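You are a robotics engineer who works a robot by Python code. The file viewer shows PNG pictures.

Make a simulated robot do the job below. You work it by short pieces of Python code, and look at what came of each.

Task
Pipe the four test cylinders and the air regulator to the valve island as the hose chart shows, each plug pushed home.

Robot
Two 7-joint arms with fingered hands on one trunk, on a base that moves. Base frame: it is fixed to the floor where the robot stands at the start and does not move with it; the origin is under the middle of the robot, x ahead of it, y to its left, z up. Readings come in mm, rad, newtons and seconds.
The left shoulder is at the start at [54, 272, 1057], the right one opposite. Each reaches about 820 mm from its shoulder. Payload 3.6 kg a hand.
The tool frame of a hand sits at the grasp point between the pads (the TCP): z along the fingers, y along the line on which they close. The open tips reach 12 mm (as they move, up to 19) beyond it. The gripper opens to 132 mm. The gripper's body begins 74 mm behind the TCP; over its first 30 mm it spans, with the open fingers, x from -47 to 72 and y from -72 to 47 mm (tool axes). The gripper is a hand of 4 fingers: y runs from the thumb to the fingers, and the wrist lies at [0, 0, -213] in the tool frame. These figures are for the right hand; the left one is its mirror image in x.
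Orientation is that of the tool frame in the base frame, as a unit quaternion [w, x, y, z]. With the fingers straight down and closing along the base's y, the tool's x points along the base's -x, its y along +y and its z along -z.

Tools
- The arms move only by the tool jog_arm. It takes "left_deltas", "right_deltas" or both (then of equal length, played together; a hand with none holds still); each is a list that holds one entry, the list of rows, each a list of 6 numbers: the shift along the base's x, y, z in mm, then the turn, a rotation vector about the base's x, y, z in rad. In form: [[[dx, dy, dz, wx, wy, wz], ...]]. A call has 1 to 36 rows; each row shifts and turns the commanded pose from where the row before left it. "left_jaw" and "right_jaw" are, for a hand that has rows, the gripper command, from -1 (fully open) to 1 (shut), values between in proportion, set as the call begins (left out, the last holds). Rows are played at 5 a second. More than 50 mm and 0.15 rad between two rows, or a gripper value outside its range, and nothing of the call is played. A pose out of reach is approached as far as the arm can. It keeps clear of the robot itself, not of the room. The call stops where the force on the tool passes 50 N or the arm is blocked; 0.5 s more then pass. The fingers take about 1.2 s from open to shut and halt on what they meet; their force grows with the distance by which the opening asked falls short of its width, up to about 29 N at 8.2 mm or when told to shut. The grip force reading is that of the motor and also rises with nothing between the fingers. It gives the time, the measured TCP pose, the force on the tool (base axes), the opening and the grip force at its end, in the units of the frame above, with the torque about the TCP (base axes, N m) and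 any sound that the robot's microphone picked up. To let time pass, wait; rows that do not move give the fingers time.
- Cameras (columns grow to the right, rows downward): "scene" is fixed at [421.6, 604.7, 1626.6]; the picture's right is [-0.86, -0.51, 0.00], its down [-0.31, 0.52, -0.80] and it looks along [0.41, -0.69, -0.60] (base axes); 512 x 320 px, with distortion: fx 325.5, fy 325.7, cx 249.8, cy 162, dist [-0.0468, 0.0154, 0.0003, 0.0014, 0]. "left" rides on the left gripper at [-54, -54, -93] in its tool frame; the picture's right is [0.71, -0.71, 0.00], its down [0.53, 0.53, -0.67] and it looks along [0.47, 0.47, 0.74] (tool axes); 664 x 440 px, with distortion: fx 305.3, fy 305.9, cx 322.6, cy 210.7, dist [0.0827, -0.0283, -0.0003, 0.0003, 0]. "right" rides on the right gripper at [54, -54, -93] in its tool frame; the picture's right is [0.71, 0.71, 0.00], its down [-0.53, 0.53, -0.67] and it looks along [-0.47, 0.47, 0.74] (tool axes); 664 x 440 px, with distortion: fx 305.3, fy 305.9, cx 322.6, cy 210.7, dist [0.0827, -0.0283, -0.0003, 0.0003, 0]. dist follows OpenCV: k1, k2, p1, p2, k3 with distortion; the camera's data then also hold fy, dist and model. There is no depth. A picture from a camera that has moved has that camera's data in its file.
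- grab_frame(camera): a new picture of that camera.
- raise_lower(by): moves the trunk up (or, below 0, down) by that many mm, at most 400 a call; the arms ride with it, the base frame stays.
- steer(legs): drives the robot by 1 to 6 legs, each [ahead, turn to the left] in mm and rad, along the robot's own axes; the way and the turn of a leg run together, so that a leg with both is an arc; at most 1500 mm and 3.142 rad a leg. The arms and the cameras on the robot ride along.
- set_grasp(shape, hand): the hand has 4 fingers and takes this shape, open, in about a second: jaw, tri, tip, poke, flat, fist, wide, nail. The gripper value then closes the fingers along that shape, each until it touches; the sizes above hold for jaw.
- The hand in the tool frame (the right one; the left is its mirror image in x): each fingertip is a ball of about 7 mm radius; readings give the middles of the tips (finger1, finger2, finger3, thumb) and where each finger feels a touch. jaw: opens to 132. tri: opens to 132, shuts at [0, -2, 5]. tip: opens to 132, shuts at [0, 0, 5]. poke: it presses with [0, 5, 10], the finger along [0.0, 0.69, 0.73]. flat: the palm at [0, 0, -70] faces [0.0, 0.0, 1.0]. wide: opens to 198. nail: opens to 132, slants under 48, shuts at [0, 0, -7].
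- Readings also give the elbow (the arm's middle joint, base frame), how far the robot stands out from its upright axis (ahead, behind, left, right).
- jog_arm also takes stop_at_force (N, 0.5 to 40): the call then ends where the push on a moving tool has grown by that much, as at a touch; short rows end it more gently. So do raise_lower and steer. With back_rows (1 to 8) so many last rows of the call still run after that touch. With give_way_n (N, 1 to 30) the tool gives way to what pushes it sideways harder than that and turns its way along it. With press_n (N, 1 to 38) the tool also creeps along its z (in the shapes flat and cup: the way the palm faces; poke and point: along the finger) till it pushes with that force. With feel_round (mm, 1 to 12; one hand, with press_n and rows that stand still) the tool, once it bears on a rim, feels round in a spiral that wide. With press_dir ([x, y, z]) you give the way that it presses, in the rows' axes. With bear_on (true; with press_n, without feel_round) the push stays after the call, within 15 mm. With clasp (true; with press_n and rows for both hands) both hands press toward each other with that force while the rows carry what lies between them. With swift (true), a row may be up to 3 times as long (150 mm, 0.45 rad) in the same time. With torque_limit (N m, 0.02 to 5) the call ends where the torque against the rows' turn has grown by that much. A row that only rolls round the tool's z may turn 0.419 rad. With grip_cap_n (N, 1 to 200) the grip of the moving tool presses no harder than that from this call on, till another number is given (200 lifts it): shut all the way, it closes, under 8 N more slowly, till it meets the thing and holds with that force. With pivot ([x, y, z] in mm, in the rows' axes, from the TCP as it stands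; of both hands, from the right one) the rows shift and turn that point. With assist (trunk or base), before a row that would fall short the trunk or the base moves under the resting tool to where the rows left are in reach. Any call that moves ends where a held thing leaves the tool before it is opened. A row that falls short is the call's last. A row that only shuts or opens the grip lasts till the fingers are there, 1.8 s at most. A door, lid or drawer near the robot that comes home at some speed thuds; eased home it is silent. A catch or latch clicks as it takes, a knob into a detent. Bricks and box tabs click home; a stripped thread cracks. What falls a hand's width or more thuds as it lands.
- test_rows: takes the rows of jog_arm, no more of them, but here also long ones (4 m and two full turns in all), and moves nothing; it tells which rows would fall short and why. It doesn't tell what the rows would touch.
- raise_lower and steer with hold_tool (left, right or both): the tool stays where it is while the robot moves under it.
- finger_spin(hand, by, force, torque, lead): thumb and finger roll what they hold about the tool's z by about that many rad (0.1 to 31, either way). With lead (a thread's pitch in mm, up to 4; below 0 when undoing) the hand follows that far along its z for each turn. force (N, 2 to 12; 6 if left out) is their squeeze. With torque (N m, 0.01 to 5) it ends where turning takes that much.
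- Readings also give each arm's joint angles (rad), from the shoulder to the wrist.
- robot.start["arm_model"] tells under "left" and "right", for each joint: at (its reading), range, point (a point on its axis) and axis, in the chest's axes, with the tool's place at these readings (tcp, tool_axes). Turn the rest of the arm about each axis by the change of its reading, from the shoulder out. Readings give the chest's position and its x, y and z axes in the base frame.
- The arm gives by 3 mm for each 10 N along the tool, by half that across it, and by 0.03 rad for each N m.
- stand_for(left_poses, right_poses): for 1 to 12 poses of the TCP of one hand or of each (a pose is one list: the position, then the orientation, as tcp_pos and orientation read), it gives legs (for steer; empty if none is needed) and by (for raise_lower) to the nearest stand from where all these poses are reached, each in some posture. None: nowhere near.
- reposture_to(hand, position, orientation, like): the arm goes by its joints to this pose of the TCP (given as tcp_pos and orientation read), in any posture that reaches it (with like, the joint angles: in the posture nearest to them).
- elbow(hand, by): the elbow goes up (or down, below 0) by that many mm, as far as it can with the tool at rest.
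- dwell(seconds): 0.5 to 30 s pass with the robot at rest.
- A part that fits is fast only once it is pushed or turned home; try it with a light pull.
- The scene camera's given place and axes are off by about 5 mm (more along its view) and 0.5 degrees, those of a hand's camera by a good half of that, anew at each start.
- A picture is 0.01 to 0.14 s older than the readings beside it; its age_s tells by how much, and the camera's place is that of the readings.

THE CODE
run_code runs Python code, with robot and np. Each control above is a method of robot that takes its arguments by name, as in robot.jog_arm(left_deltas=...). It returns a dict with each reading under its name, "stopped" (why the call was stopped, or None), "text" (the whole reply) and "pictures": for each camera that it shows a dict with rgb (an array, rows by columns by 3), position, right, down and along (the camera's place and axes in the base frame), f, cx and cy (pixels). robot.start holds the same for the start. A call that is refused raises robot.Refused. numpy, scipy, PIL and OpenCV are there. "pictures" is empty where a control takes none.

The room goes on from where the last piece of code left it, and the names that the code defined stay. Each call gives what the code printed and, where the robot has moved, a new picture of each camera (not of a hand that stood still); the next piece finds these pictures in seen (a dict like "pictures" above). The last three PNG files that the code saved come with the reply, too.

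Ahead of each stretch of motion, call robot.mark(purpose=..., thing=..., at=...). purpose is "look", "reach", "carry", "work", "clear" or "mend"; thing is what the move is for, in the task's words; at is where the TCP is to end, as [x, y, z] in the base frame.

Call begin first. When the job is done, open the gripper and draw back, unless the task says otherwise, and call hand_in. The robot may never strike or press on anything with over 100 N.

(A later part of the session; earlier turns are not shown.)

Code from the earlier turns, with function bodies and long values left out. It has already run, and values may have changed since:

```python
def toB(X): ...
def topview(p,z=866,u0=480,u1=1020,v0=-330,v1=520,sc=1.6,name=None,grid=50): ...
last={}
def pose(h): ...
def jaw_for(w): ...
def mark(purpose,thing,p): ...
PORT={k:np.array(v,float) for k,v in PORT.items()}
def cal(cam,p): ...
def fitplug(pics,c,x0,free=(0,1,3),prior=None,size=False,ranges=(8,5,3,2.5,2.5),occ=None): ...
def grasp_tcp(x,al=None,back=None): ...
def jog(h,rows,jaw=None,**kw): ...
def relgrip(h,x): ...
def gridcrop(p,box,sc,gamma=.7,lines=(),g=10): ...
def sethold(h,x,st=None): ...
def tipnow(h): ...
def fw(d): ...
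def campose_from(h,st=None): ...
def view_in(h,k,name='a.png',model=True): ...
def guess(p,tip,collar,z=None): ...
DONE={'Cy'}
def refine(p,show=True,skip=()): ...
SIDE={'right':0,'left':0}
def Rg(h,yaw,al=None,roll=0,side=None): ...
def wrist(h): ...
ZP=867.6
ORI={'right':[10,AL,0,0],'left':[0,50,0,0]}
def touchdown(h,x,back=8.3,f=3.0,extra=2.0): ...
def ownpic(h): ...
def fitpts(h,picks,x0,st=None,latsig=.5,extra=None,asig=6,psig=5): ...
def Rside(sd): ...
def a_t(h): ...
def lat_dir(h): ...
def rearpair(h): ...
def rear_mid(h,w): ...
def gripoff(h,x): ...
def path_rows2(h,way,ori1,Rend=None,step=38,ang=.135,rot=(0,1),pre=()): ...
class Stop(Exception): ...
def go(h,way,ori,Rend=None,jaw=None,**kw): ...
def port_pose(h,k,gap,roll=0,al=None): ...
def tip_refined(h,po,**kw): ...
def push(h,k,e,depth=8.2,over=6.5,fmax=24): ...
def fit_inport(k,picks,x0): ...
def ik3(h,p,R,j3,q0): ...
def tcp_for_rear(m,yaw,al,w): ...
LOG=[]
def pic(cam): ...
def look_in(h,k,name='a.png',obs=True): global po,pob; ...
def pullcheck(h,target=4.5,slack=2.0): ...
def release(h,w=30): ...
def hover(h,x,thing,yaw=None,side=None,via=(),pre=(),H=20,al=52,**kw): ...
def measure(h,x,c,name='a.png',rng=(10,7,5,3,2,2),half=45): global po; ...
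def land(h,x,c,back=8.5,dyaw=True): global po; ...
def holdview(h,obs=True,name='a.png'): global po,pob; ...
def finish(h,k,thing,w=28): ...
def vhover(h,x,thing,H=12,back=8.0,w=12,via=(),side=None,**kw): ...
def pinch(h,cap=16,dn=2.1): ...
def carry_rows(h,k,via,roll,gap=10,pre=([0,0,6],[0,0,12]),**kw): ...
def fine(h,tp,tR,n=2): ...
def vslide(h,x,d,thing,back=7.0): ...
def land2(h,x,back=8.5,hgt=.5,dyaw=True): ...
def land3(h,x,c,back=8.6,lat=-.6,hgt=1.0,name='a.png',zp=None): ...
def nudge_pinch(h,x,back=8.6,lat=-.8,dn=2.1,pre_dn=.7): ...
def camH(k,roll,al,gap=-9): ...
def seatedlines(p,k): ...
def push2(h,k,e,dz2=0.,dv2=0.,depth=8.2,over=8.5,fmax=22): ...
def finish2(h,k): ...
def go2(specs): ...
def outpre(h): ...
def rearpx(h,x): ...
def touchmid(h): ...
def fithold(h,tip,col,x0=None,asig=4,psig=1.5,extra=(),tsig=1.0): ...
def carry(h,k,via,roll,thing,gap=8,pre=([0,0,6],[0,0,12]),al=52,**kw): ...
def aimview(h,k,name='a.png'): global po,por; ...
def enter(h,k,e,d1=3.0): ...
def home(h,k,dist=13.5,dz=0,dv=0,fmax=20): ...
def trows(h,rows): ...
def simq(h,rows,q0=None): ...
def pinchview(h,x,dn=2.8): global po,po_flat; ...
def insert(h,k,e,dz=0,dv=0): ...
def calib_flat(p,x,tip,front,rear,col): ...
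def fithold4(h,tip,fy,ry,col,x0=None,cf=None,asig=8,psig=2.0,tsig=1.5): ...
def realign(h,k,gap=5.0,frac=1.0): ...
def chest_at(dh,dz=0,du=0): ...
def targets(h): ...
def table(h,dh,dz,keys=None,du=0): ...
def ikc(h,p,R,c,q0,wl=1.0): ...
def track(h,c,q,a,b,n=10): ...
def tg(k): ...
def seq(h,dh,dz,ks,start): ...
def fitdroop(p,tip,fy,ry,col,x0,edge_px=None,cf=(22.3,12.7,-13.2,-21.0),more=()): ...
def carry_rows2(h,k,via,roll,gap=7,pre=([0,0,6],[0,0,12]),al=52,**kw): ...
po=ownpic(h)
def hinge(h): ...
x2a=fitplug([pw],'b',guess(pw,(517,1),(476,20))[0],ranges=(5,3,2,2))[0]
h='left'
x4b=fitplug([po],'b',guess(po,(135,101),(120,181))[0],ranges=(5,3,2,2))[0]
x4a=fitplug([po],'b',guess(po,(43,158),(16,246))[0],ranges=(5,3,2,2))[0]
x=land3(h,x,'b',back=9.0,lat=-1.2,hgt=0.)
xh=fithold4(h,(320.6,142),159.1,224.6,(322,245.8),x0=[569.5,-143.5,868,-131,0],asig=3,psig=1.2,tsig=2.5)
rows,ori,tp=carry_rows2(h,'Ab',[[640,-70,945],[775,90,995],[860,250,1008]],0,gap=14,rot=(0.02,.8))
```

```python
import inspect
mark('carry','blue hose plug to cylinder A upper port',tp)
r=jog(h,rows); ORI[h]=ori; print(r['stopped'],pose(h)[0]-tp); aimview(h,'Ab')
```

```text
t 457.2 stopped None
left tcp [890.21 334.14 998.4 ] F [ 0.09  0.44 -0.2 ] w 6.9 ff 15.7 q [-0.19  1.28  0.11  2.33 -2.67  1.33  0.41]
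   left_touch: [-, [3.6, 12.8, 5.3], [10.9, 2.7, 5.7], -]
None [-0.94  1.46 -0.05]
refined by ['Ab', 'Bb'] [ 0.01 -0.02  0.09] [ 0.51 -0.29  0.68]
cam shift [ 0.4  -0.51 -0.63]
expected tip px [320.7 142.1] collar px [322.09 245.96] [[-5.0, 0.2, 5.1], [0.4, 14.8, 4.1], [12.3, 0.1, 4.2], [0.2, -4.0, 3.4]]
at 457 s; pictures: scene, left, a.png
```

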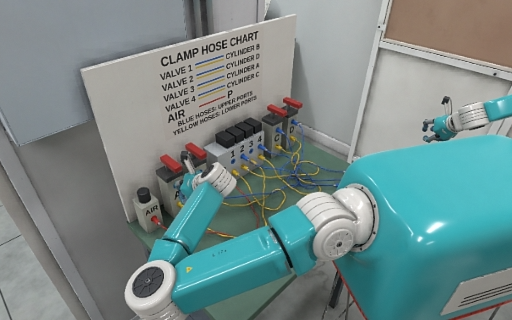

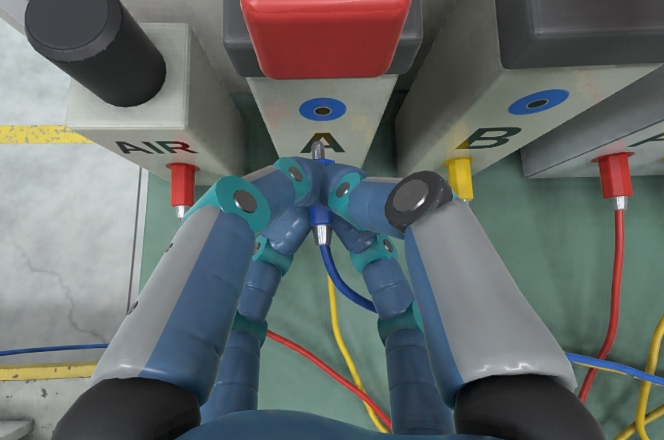

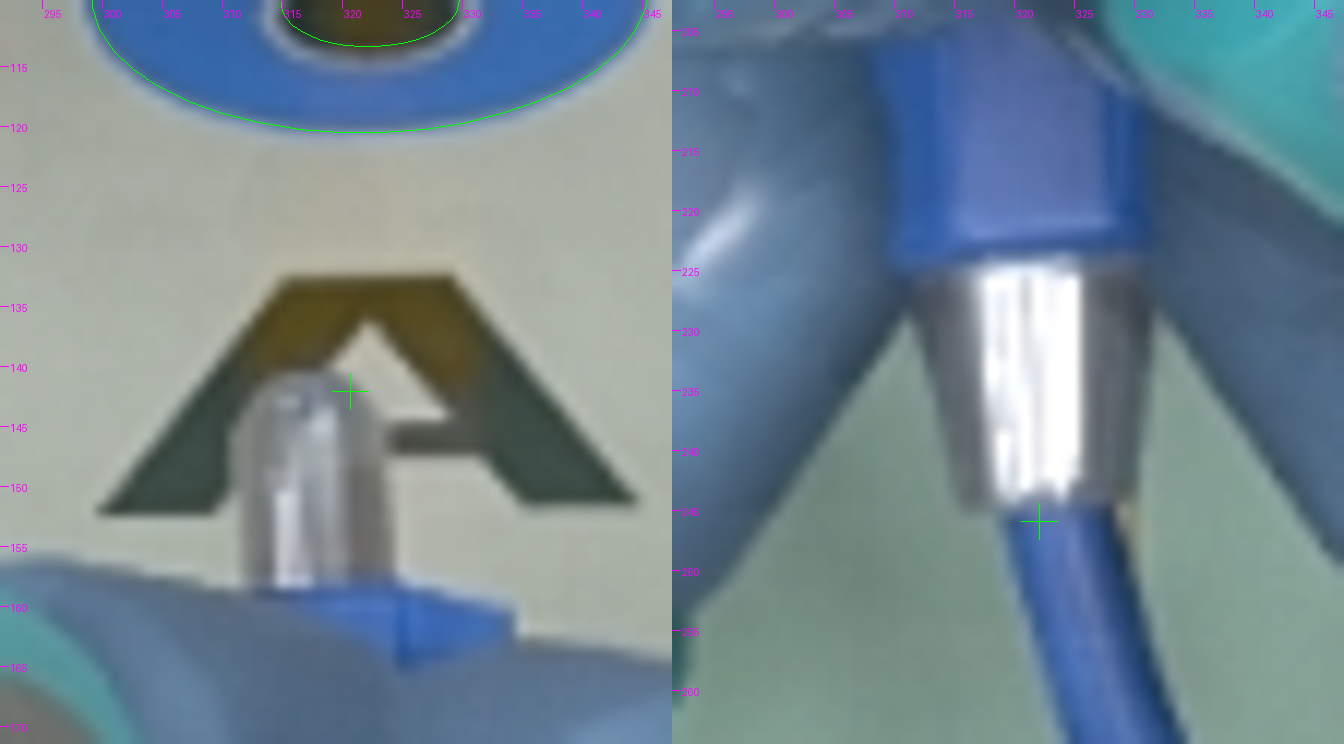

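```python
xh=fithold4(h,(317.2,140.5),158.3,224.2,(323,244.7),asig=6,psig=1.0); sethold(h,xh)
print(tipnow(h)); e=PORT['Ab']-tip_refined(h,po); print(e,hinge(h))
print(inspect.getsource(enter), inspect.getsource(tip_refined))
```

```text
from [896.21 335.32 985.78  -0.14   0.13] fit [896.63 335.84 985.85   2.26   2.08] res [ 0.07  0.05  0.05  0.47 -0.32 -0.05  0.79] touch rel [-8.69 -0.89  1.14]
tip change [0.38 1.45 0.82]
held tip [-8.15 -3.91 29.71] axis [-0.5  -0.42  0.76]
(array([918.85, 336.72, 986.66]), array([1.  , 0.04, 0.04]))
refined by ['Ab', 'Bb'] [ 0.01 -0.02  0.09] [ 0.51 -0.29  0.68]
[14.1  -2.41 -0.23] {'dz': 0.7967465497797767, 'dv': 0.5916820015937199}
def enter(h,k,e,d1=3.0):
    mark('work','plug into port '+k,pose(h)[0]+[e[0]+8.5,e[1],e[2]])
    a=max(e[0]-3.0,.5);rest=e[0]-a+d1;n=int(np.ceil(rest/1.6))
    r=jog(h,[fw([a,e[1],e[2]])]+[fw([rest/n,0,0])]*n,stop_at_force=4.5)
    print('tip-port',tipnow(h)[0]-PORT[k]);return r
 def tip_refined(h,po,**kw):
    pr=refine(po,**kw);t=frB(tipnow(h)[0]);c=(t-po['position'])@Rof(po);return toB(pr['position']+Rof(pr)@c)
at 457 s; pictures: none, as the robot has not moved
```

```python
ok=insert(h,'Ab',e,**hinge(h)); print(ok,DONE)
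```

```text
t 459.2 stopped stopped in row 5 (left hand): the held thing left the tool; the commanded pose is now the measured one
left tcp [906.35 330.67 997.4 ] F [-0.34 -0.3   0.3 ] w 6.9 ff 16.4 q [-0.13  1.27  0.07  2.28 -2.67  1.32  0.39]
   left_touch: [-, [3.1, 12.8, 4.7], [10.6, 3.4, 5.2], -]
tip-port [ 1.65 -0.55 -0.06]
RESISTANCE at entry -0.3351238730975925
refined by ['Bb'] [-0.04 -0.06  0.01] [-0.29  0.25  0.25]
cam shift [-0.2   0.29 -0.28]
expected tip px [317.23 140.53] collar px [323.03 244.93] [[-5.0, 0.2, 5.1], [0.1, 16.2, 3.5], [12.3, 0.1, 4.2], [0.2, -4.0, 3.4]]
False {'Ay', '2y', '1y', 'Db', '3y', 'By', '2b', 'Cb', 'AIR', '4y', 'P', '4b', 'Cy', 'Dy'}
at 459 s; pictures: scene, left, a.png
```

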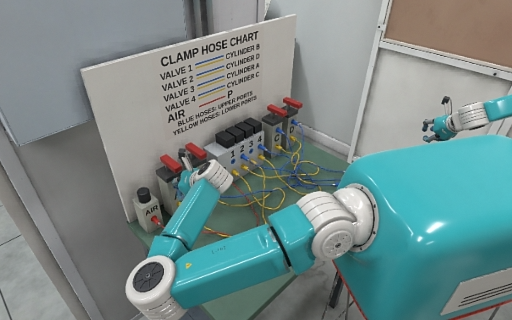

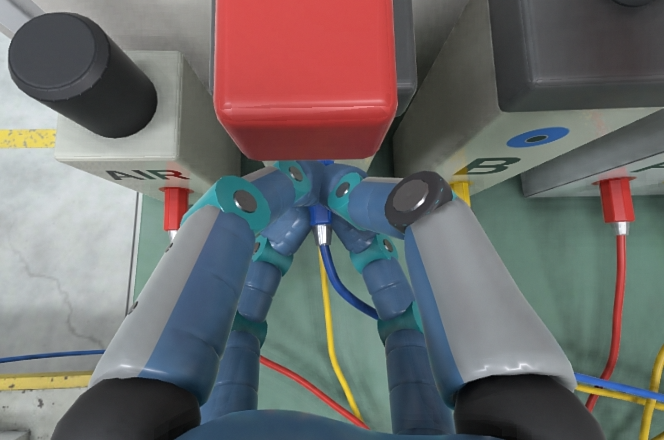

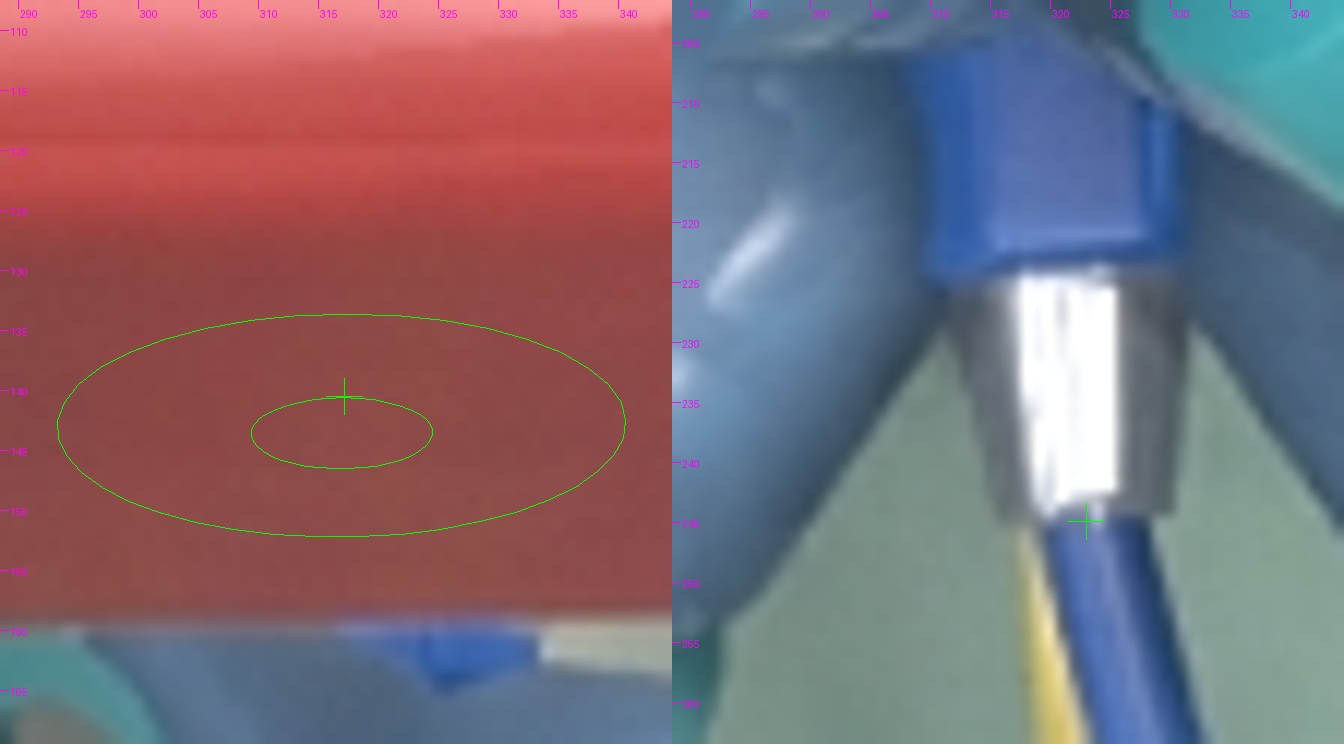

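```python
r=home(h,'Ab',dist=14,**hinge(h)); print(r['text'][-400:])
if 'snap' in r['text']: finish2(h,'Ab')
print(DONE)
```

```text
t 462.9 stopped None
left tcp [914.15 331.3  997.1 ] F [-8.93  0.52  1.9 ] w 7.0 ff 16.4 q [-0.1   1.28  0.05  2.24 -2.64  1.31  0.37]
   left_touch: [-, [2.9, 13.6, 4.5], [12.6, 2.8, 5.9], -]
   heard: snap
tip-port [ 9.34  0.05 -0.64] [[-5.0, 0.2, 5.1], [0.1, 16.2, 3.5], [12.3, 0.1, 4.2], [0.2, -4.0, 3.4]]
9, 2.356, -2.508, 0.97, 0.956]
right_elbow: [26.3, -491.5, 1312.7]
left joints allow a turn about the tool's z of: [3.84, -3.316]
trunk travel left (down, up): [-468.0, 207.0]
robot x, y, heading: [293.5, 18.8, -0.78]
stands out: [489.0, 261.0, 657.0, 625.0]
chest position: [297.0, 12.0, 1191.4]
chest axes: [[0.7099, -0.7041, -0.0157], [0.7042, 0.71, 0.0005], [0.0108, -0.0114, 0.9999]]
heard: snap
t 464.0 stopped None
left tcp [913.16 331.14 998.7 ] F [ 2.76 -1.03 -1.2 ] w 6.9 ff 16.1 q [-0.11  1.27  0.07  2.25 -2.66  1.31  0.38]
   left_touch: [-, [3.7, 13.5, 5.2], [12.5, 4.0, 6.4], -]
PULL 2.7564283387341737 moved [-0.99 -0.16  1.6 ]
{'Ay', '2y', '1y', 'Db', '3y', 'By', '2b', 'Cb', 'Ab', 'AIR', '4y', 'P', '4b', 'Cy', 'Dy'}
at 464 s; pictures: scene, left
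```

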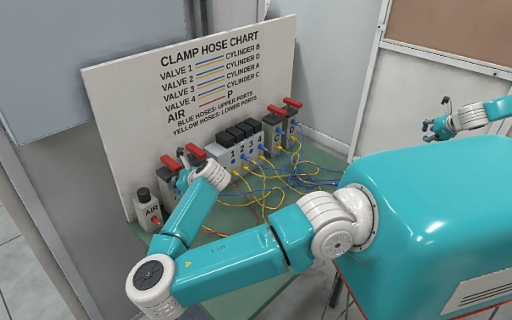

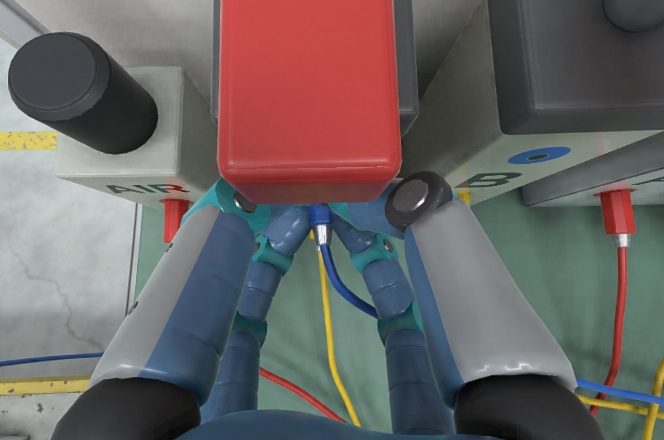

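```python
pr=pic('right'); 
from PIL import Image
Image.fromarray(pr['rgb']).resize((1328,880),Image.LANCZOS).save('a.png')
print(x2a,x4a,x4b)
```

```text
[ 629.08 -155.42  867.6  -147.08    0.  ] [ 671.19 -241.35  867.6  -140.21    0.  ] [ 617.18 -236.97  867.6  -135.      0.  ]
at 466 s; pictures: a.png
```

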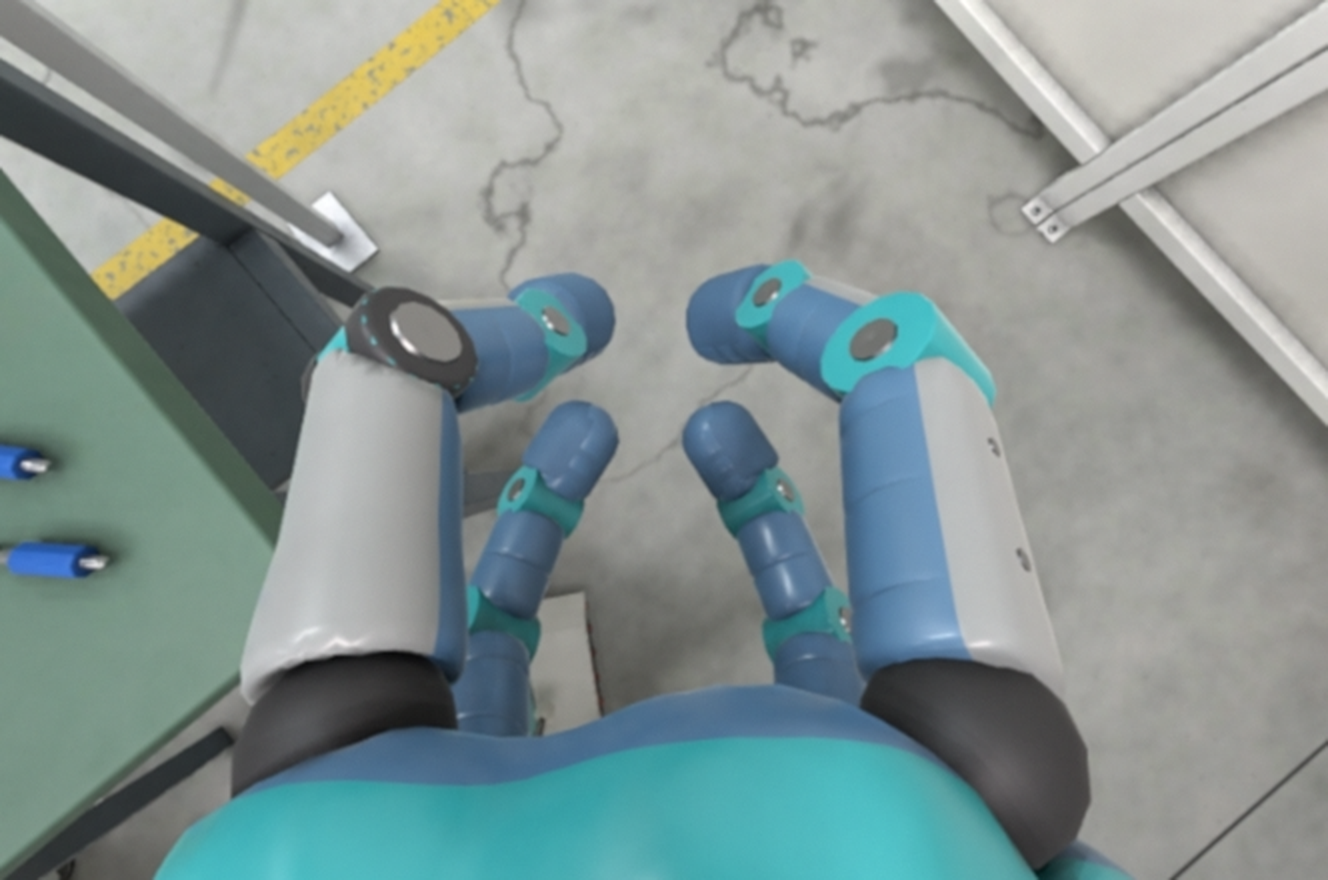

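```python
pre=[np.zeros(3),np.array([-3,0,1.5]),np.array([-9,0,5.]),np.array([-16,0,11.])]
ori=[-110,52,0,90]
rows=path_rows2(h,[[820,270,1035],[720,40,1010],[690,-50,985]],ori,pre=pre,rot=(0.05,1))+[np.zeros(6)]
print(len(rows)); print(trows(h,rows))
```

```text
22
left hand would fall short: row 8, 9, 10, 17, 18, 19, 20 (row 8: joint 1, 4 at its end (1 is at the shoulder); short by 10.0 mm and 0.035 rad; another posture of the arm reaches the last pose; with assist the robot looks for a place from which the rows are in reach)
at 468 s; pictures: scene
```

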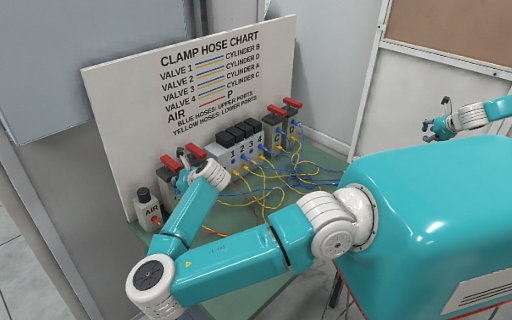

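```python
for way,ori,rot in (([[845,270,1005],[760,60,985],[690,-50,975]],[-110,52,0,90],(0.1,1)),
                    ([[845,270,1005],[760,60,985],[670,-70,965]],[-120,52,0,90],(0.1,1)),
                    ([[845,270,1005],[730,60,975],[660,-70,965]],[-110,52,0,90],(0.1,1))):
    rows=path_rows2(h,way,ori,pre=pre,rot=rot)+[np.zeros(6)]
    print(len(rows),trows(h,rows))
```

```text
22 left hand would fall short: row 9 (row 9: joint 4 at its end (1 is at the shoulder); short by 28.0 mm and 0.14 rad; another posture of the arm reaches the last pose; with assist the robot looks for a place from which the rows are in reach)
24 left hand would fall short: row 9 (row 9: joint 4 at its end (1 is at the shoulder); short by 26.0 mm and 0.122 rad; another posture of the arm reaches the last pose; with assist the robot looks for a place from which the rows are in reach)
22 left hand would fall short: row 8, 9, 10, 11, 12, 13 (row 8: joint 4 at its end (1 is at the shoulder); short by 17.0 mm and 0.07 rad; another posture of the arm reaches the last pose; with assist the robot looks for a place from which the rows are in reach)
at 470 s; pictures: scene
```

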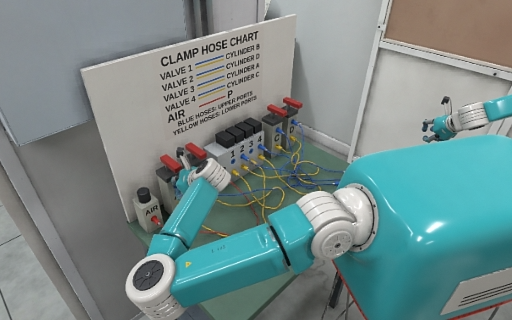

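```python
for way,ori,rot in (([[858,285,1012],[815,130,995],[720,-10,980],[680,-65,970]],[-115,52,0,90],(0.03,.95)),
                    ([[855,280,1005],[800,130,985],[720,-10,975],[680,-65,965]],[-120,52,0,90],(0.0,.9))):
    rows=path_rows2(h,way,ori,pre=pre,rot=rot)+[np.zeros(6)]
    print(len(rows),trows(h,rows))
```

```text
23 every row is in reach
24 every row is in reach
at 472 s; pictures: scene
```

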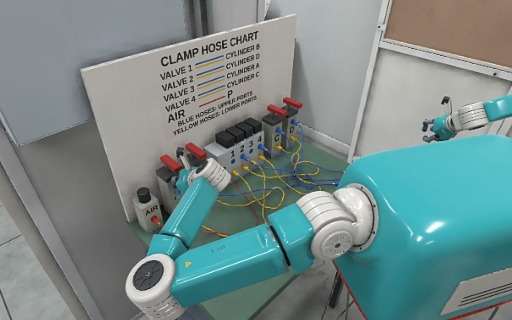

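```python
way,ori,rot=([[858,285,1012],[815,130,995],[720,-10,980],[680,-65,970]],[-115,52,0,90],(0.03,.95))
rows=path_rows2(h,way,ori,pre=pre,rot=rot)+[np.zeros(6)]
mark('reach','other plug of the blue hose from cylinder A',np.array(way[-1],float))
r=jog(h,rows,jaw=jaw_for(30)); ORI[h]=ori
po=ownpic(h); topview(po,z=ZP,u0=520,u1=900,v0=-320,v1=120,sc=2.4,name='a.png')
```

```text
t 478.0 stopped None
left tcp [678.91 -66.05 968.3 ] F [-0.48 -0.54  0.5 ] w 29.8 ff 0.1 q [ 0.79  0.83 -0.81  1.96 -1.59  0.93 -1.29]
at 478 s; pictures: scene, left, a.png
```

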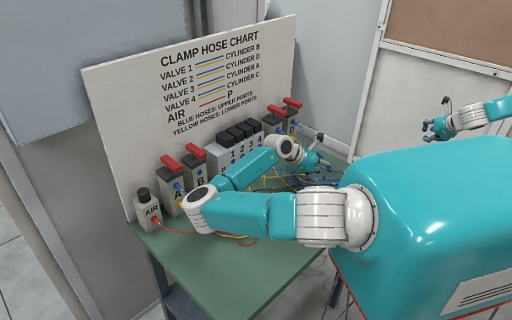

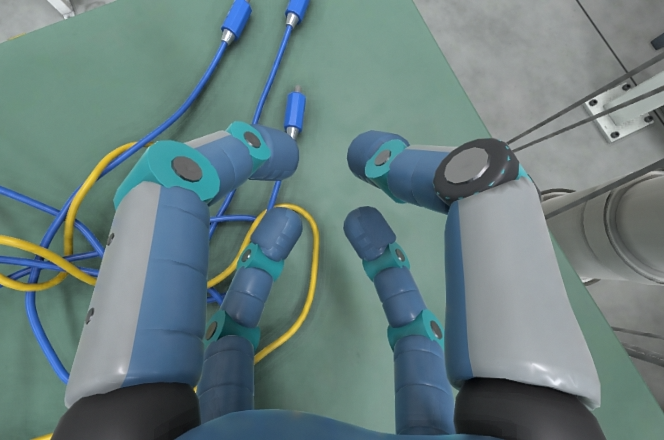

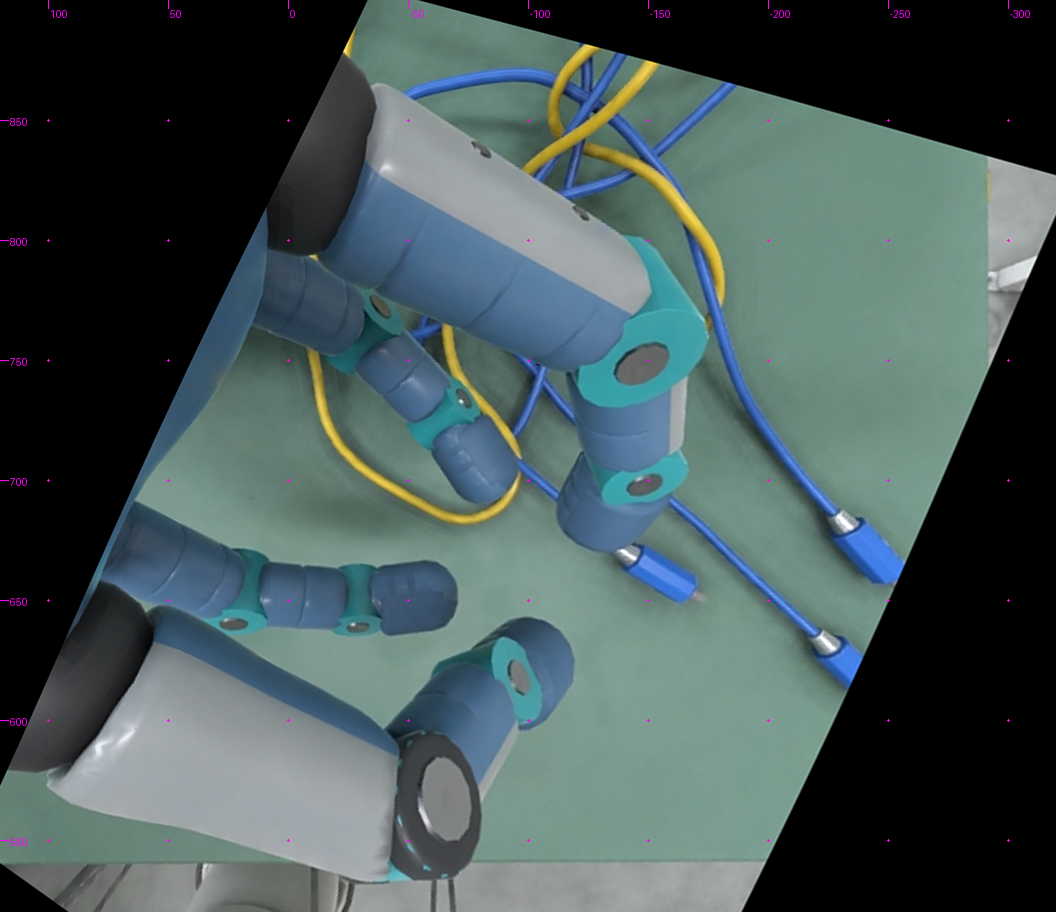

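```python
x,L_=guess(po,(298.5,85),(291,140)); print(x,L_)
x=measure(h,x,'b',half=45,rng=(7,5,3,2,2))
g=grasp_tcp(x,al=52,back=8.3); rows=path_rows2(h,[g+[0,0,30]],[x[3],52,0,90],rot=(0,.9))+[np.zeros(6)]; print(g,len(rows),trows(h,rows))
```

```text
[ 661.34 -153.9   867.6  -121.72    0.  ] 43.340321923912306
plug (array([ 661.3 , -154.45,  867.6 , -121.31,    0.  ]), 58, 0.25) offset [-89.08 -31.34  87.  ] hand yaw -115
[ 663.41 -150.99  882.66] 5 every row is in reach
at 478 s; pictures: scene, a.png
```

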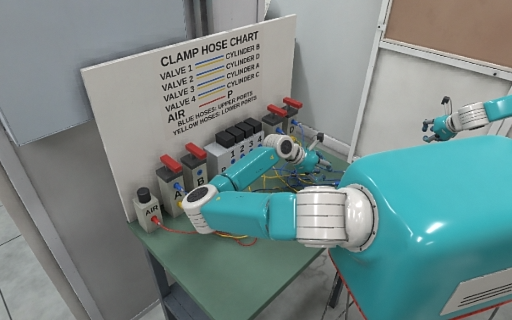

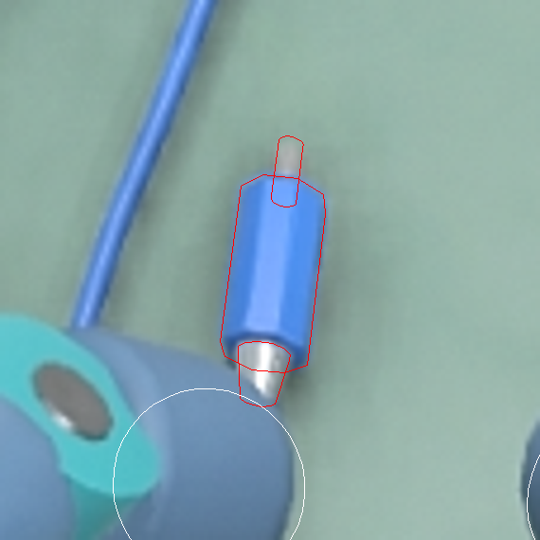

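```python
mark('reach','blue hose plug',g); jog(h,rows); ORI[h]=[x[3],52,0,90]
x=measure(h,x,'b',half=45,rng=(5,3,2,2))
```

```text
t 479.2 stopped None
left tcp [ 663.01 -150.58  913.3 ] F [ 0.15 -0.17  1.1 ] w 29.8 ff 0.1 q [ 0.88  0.54 -0.93  1.59 -1.57  0.93 -1.52]
plug (array([ 660.96, -153.81,  867.6 , -120.31,    0.  ]), 81, 0.18) offset [-8.17  0.16 31.98] hand yaw -121.3054673710579
at 479 s; pictures: scene, left, a.png
```

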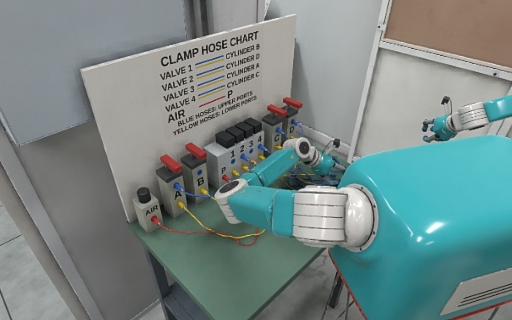

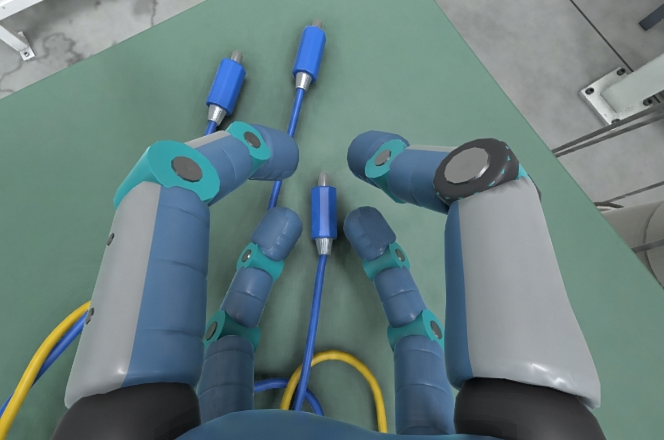

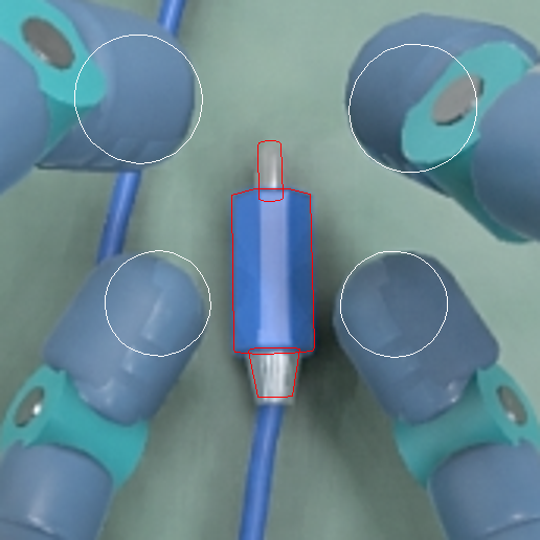

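```python
x=land3(h,x,'b',back=9.0,lat=-1.2,hgt=0.); rearpx(h,x)
```

```text
t 480.7 stopped None
left tcp [ 664.83 -150.41  883.8 ] F [0.06 0.95 0.9 ] w 29.7 ff 0.1 q [ 0.84  0.51 -0.94  1.53 -1.57  0.91 -1.6 ]
plug (array([ 661.66, -154.1 ,  867.6 , -121.36,    0.  ]), 75, 0.18) offset [-9.15  0.71  2.48] hand yaw -121.3054673710579
height 0.9365675898535528
pinch point px [325.83 218.09]
at 481 s; pictures: scene, left, a.png, b.png
```

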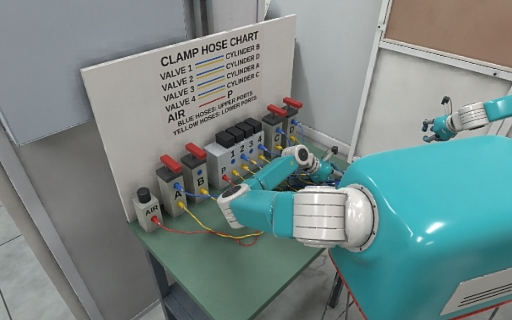

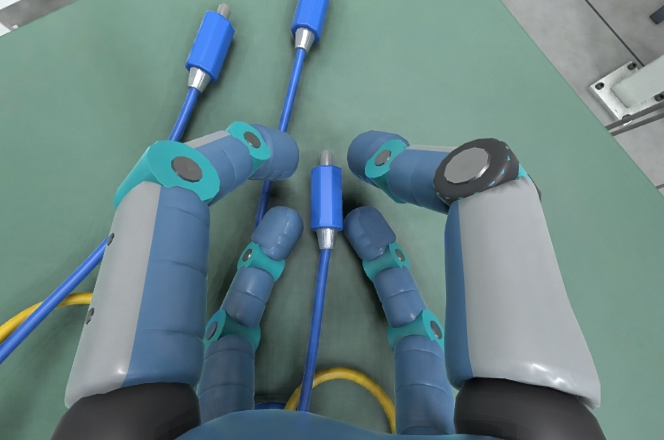

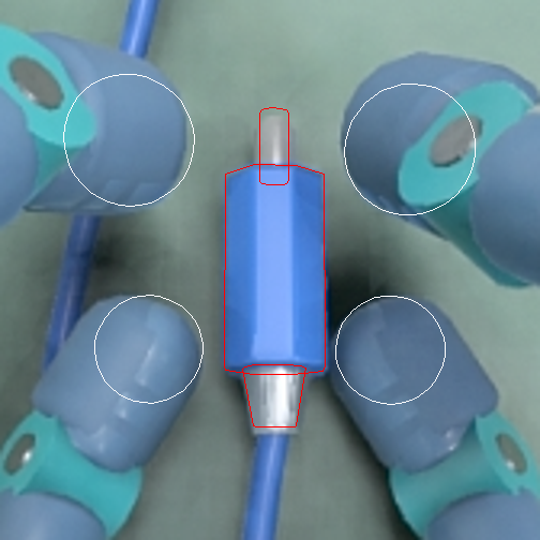

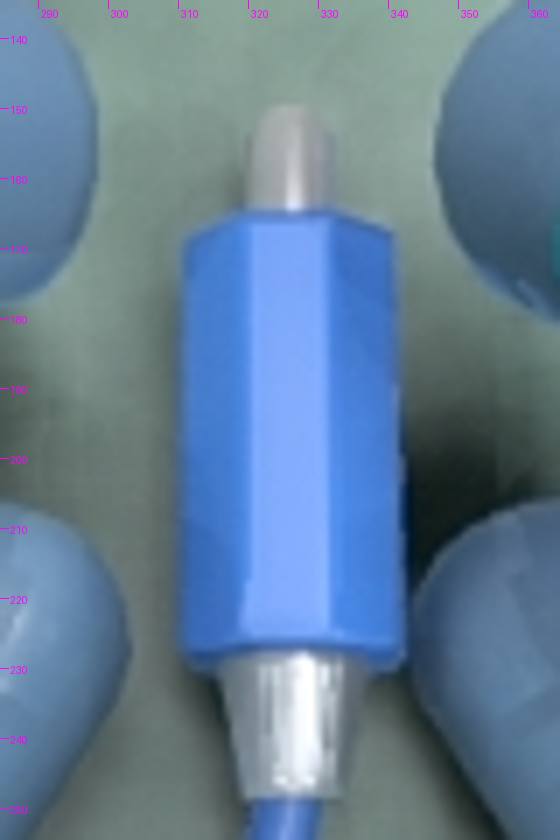

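```python
jog(h,[fw([0,0,-1.8]),np.zeros(6)]); po=ownpic(h); pinchview(h,x); print(last[h+'_fingertips'])
```

```text
t 481.1 stopped None
left tcp [ 664.27 -150.25  883.1 ] F [ 0.66 -0.55  1.7 ] w 29.7 ff 0.0 q [ 0.84  0.51 -0.94  1.53 -1.57  0.9  -1.6 ]
t 484.4 stopped None
left tcp [ 664.02 -149.69  880.1 ] F [-0.61  0.35  5.3 ] w 0.1 ff 15.9 q [ 0.83  0.51 -0.94  1.52 -1.57  0.9  -1.61]
   left_touch: [-, [2.5, 14.8, 5.7], [11.8, 3.6, 8.1], -]
[[-7.6, 0.6, 6.9], [0.0, 15.9, 4.2], [13.8, -0.1, 3.9], [0.5, 0.6, 5.0]]
[[-7.6, 0.6, 6.9], [0.0, 15.9, 4.2], [13.8, -0.1, 3.9], [0.5, 0.6, 5.0]]
at 484 s; pictures: scene, left, a.png
```

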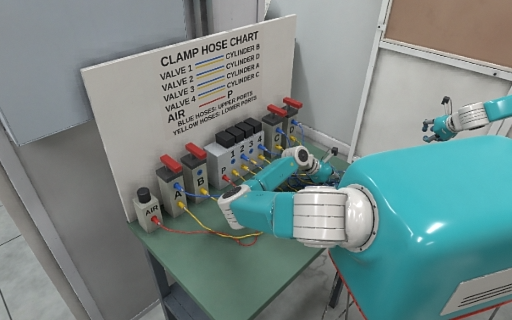

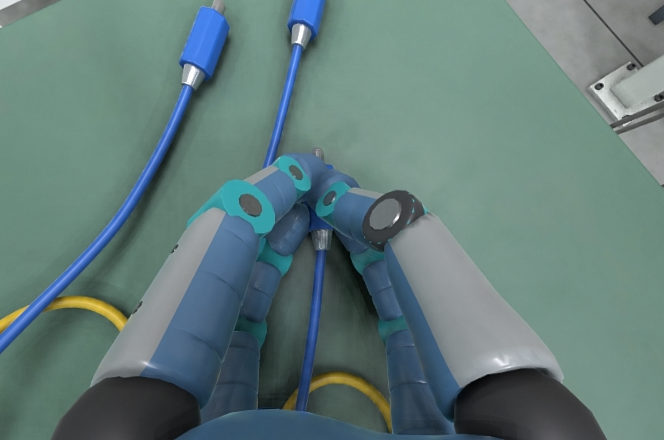

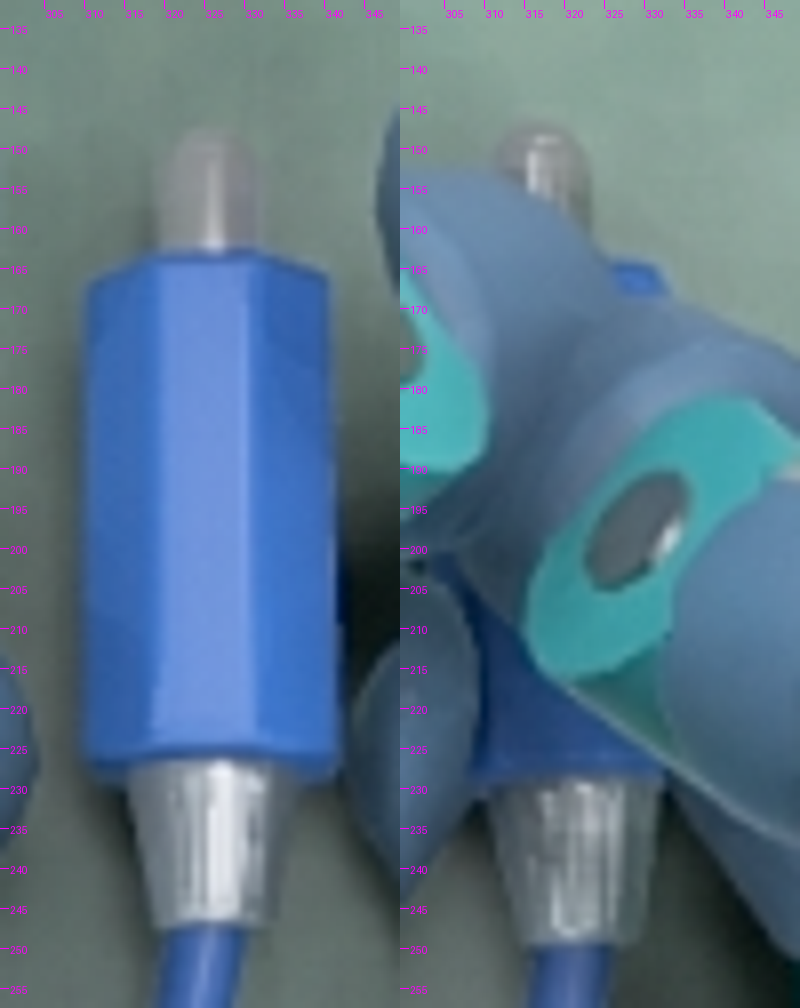

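```python
xh=fithold4(h,(317.3,146.2),163.7,228.5,(320.8,249.6),x0=[x[0],x[1],ZP,x[3],0],asig=3,psig=1.2,tsig=2.5); sethold(h,xh)
rows,ori,tp=carry_rows2(h,'3b',[[690,-135,935],[770,-60,975],[840,5,975]],0,gap=7,rot=(0.05,.88))
print(tp,len(rows),trows(h,rows))
```

```text
Traceback (most recent call last):
  File "code231", line 1, in <module>
    xh=fithold4(h,(317.3,146.2),163.7,228.5,(320.8,249.6),x0=[x[0],x[1],ZP,x[3],0],asig=3,psig=1.2,tsig=2.5); sethold(h,xh)
  File "code176", line 8, in fithold4
    cf=cf or CF;x0=xnow(h) if x0 is None else np.array(x0,float);p,R=pose(h);Pt=p+R@touchmid(h)
                                                                                  ~^~~~~~~~~~~~
ValueError: matmul: Input operand 1 does not have enough dimensions (has 0, gufunc core with signature (n?,k),(k,m?)->(n?,m?) requires 1)
at 484 s; pictures: none, as the robot has not moved
```

```python
print(SIDE,ORI,last['left_touch'],rearpair(h), h)
```

```text
{'right': -90, 'left': 90} {'right': [-40, 45, 0, -90], 'left': [np.float64(-121.3054673710579), 52, 0, 90]} [None, [2.5, 14.8, 5.7], [11.8, 3.6, 8.1], None] (np.int64(3), np.int64(1)) left
at 484 s; pictures: none, as the robot has not moved
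```

```python
def rearpair(h):
    sg=1 if h=='right' else -1
    T=np.array([[sg,0,0],[0,1,0],[-sg,0,0],[0,-1,0]],float);return tuple(np.argsort(T@a_t(h))[:2])
print(rearpair(h))
xh=fithold4(h,(317.3,146.2),163.7,228.5,(320.8,249.6),x0=[x[0],x[1],ZP,x[3],0],asig=3,psig=1.2,tsig=2.5); sethold(h,xh)
rows,ori,tp=carry_rows2(h,'3b',[[690,-135,935],[770,-60,975],[840,5,975]],0,gap=7,rot=(0.05,.88))
print(tp,len(rows),trows(h,rows))
```

```text
(np.int64(1), np.int64(2))
from [ 661.66 -154.1   867.6  -121.36    0.  ] fit [ 663.35 -154.77  866.5  -119.55    0.84] res [ 0.18  0.29  0.09  0.27 -0.81  0.38  0.13] touch rel [-6.29 -0.48  0.32]
tip change [ 0.91  1.58 -1.87]
held tip [-6.28 -2.11 29.41] axis [-0.47 -0.41  0.78]
[899.99  12.62 969.26] 23 every row is in reach
at 484 s; pictures: scene
```

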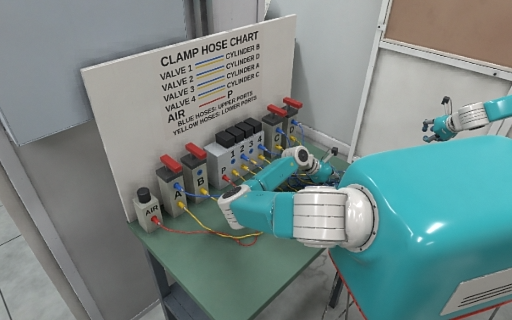

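```python
mark('carry','blue hose plug to valve 3 upper port',tp)
r=jog(h,rows); ORI[h]=ori; print(r['stopped'],pose(h)[0]-tp); aimview(h,'3b')
```

```text
t 489.4 stopped None
left tcp [899.51  12.2  968.1 ] F [-0.04 -0.63 -0.1 ] w 0.1 ff 16.4 q [ 1.17  0.78 -1.25  1.82 -2.69  1.65  0.96]
None [-0.48 -0.42 -1.16]
refined by ['1b', '3b'] [ 0.09 -0.02 -0.02] [-0.62 -1.46  0.31]
cam shift [ 1.51  0.57 -0.07]
expected tip px [317.39 146.35] collar px [320.84 249.73] [[-7.6, 0.6, 6.9], [0.0, 12.2, 3.2], [7.5, 0.2, 2.5], [0.1, 3.5, 1.9]]
at 489 s; pictures: scene, left, a.png
```

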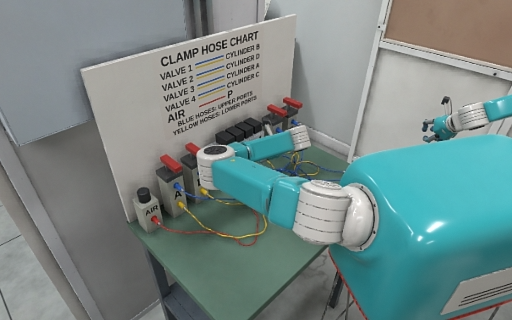

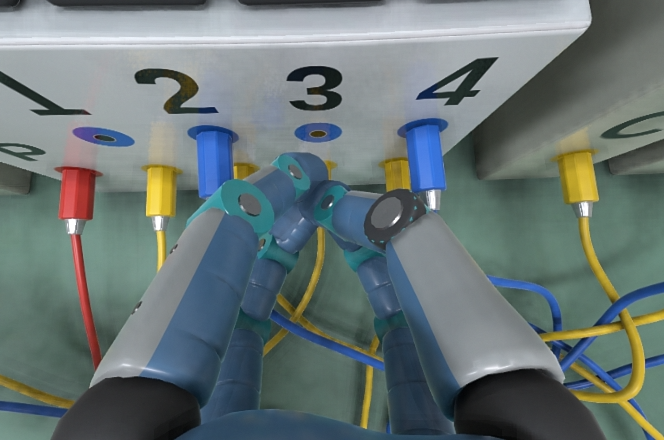

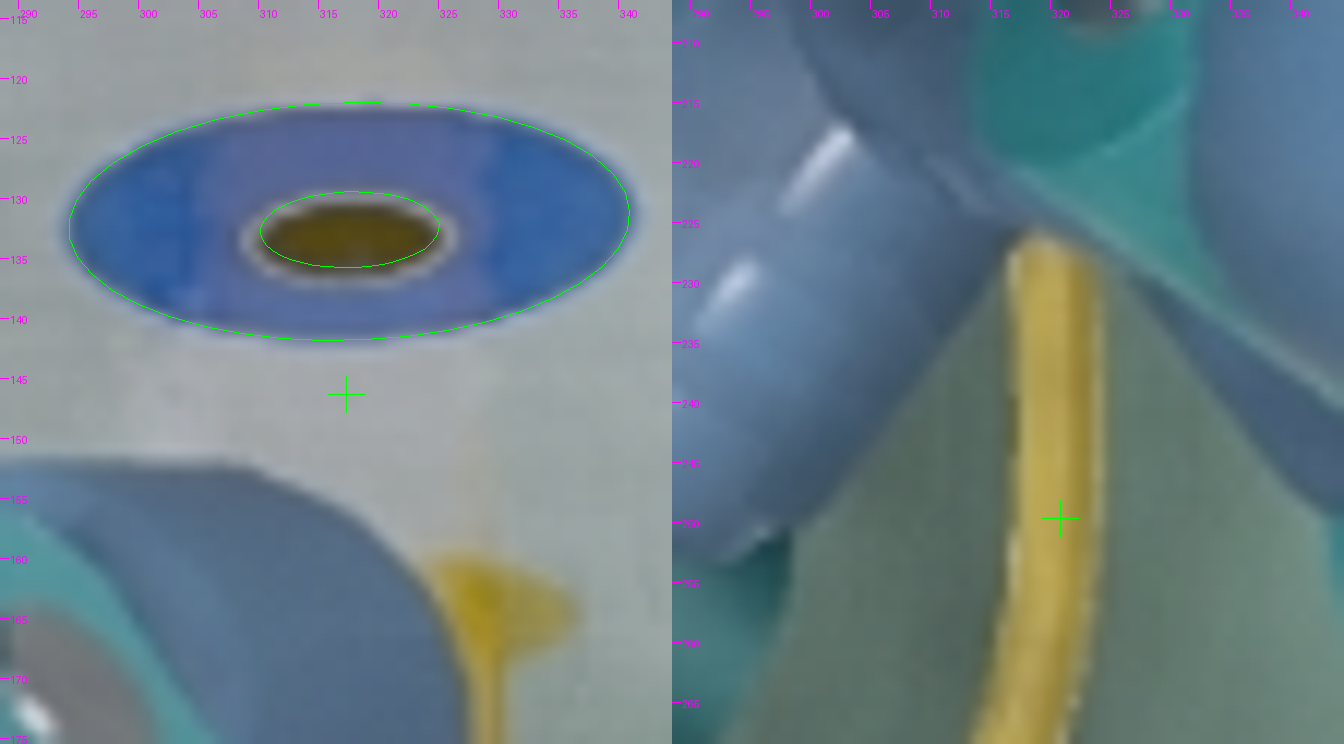

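```python
print(r['text'][-200:])
ori=[-118,52,0,90]; way=[[850,5,978],[760,-50,975],[690,-105,950]]
rows=path_rows2(h,way,ori,rot=(0.1,1))+[np.zeros(6)]; t_=trows(h,rows); print(len(rows),t_)
assert 'every row' in t_
mark('mend','blue hose plug that slipped',np.array(way[-1],float))
r=jog(h,rows,jaw=jaw_for(30)); ORI[h]=ori
po=ownpic(h); topview(po,z=ZP,u0=520,u1=900,v0=-320,v1=120,sc=2.4,name='a.png')
```

```text
heading: [293.5, 18.8, -0.78]
stands out: [592.0, 260.0, 485.0, 625.0]
chest position: [298.1, 11.7, 1194.1]
chest axes: [[0.7099, -0.7041, -0.0168], [0.7042, 0.71, 0.0001], [0.0119, -0.0119, 0.9999]]
19 every row is in reach
t 493.4 stopped None
left tcp [ 691.14 -105.02  950.9 ] F [-0.04  0.92  0.2 ] w 30.2 ff 0.1 q [ 1.82  0.72 -2.24  1.75 -2.42 -0.37  0.06]
at 493 s; pictures: scene, left, a.png
```

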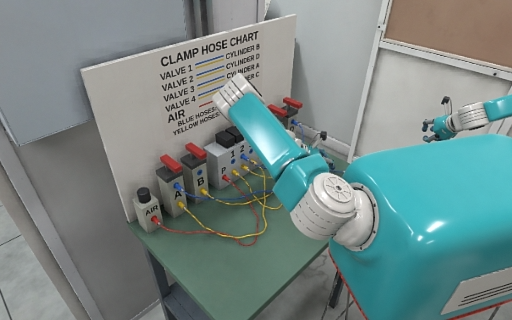

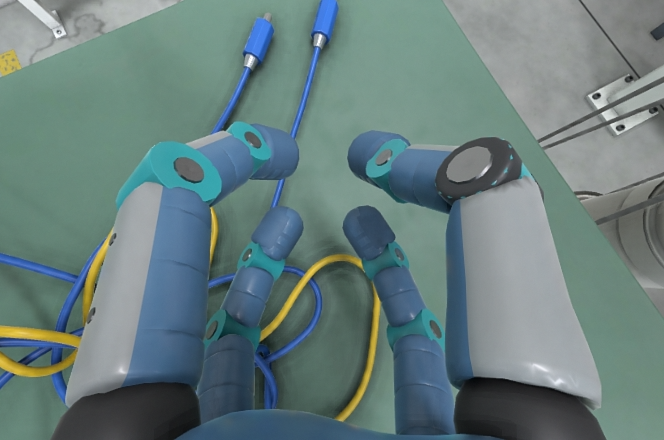

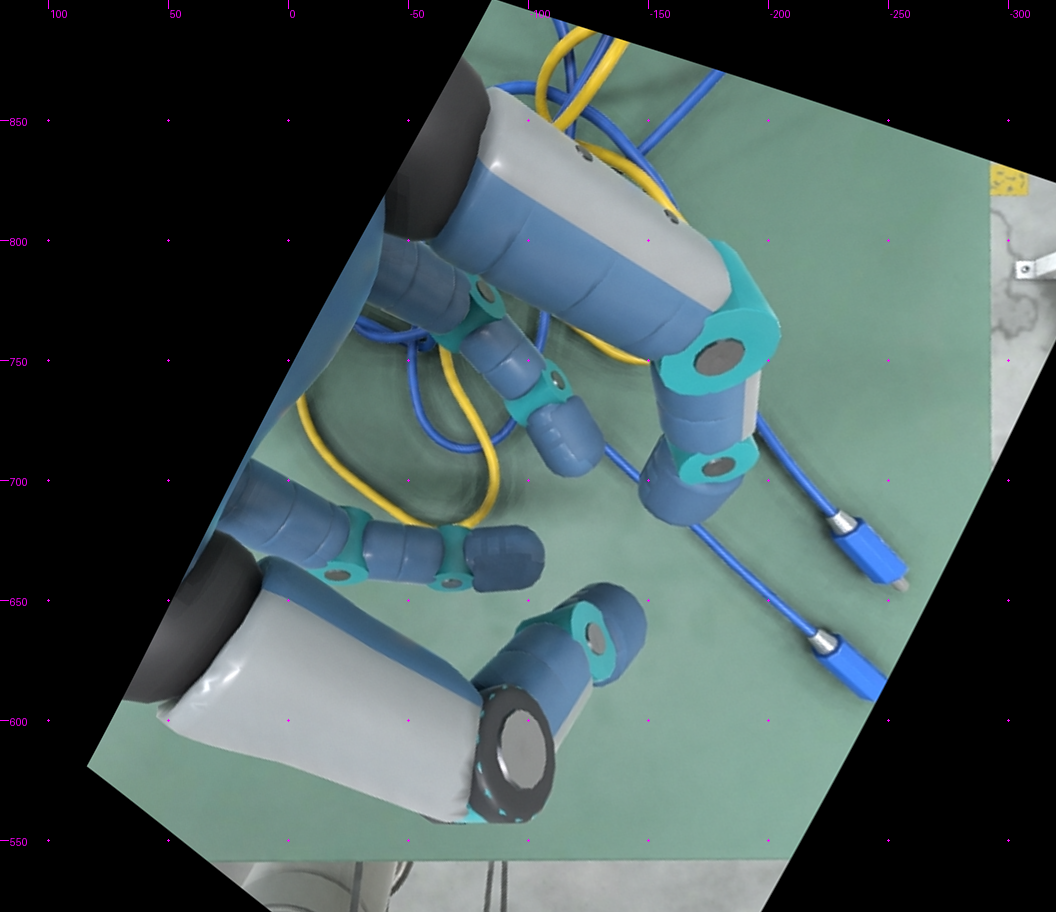

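```python
print(toB(last['left_elbow']))
gridcrop(po,(190,240,400,430),6,gamma=.7,g=10).save('a.png')
ps=pic('scene'); gridcrop(ps,(200,130,350,230),8,gamma=.7,g=10).save('b.png')
pp=[l for l in LOG if l[0]=='left'][-2][1]; pp=cal('left',pp); gridcrop(pp,(230,230,664,440),3,gamma=.7,g=20).save('c.png')
```

```text
[ 750.59  239.76 1299.3 ]
at 493 s; pictures: a.png, b.png, c.png
```

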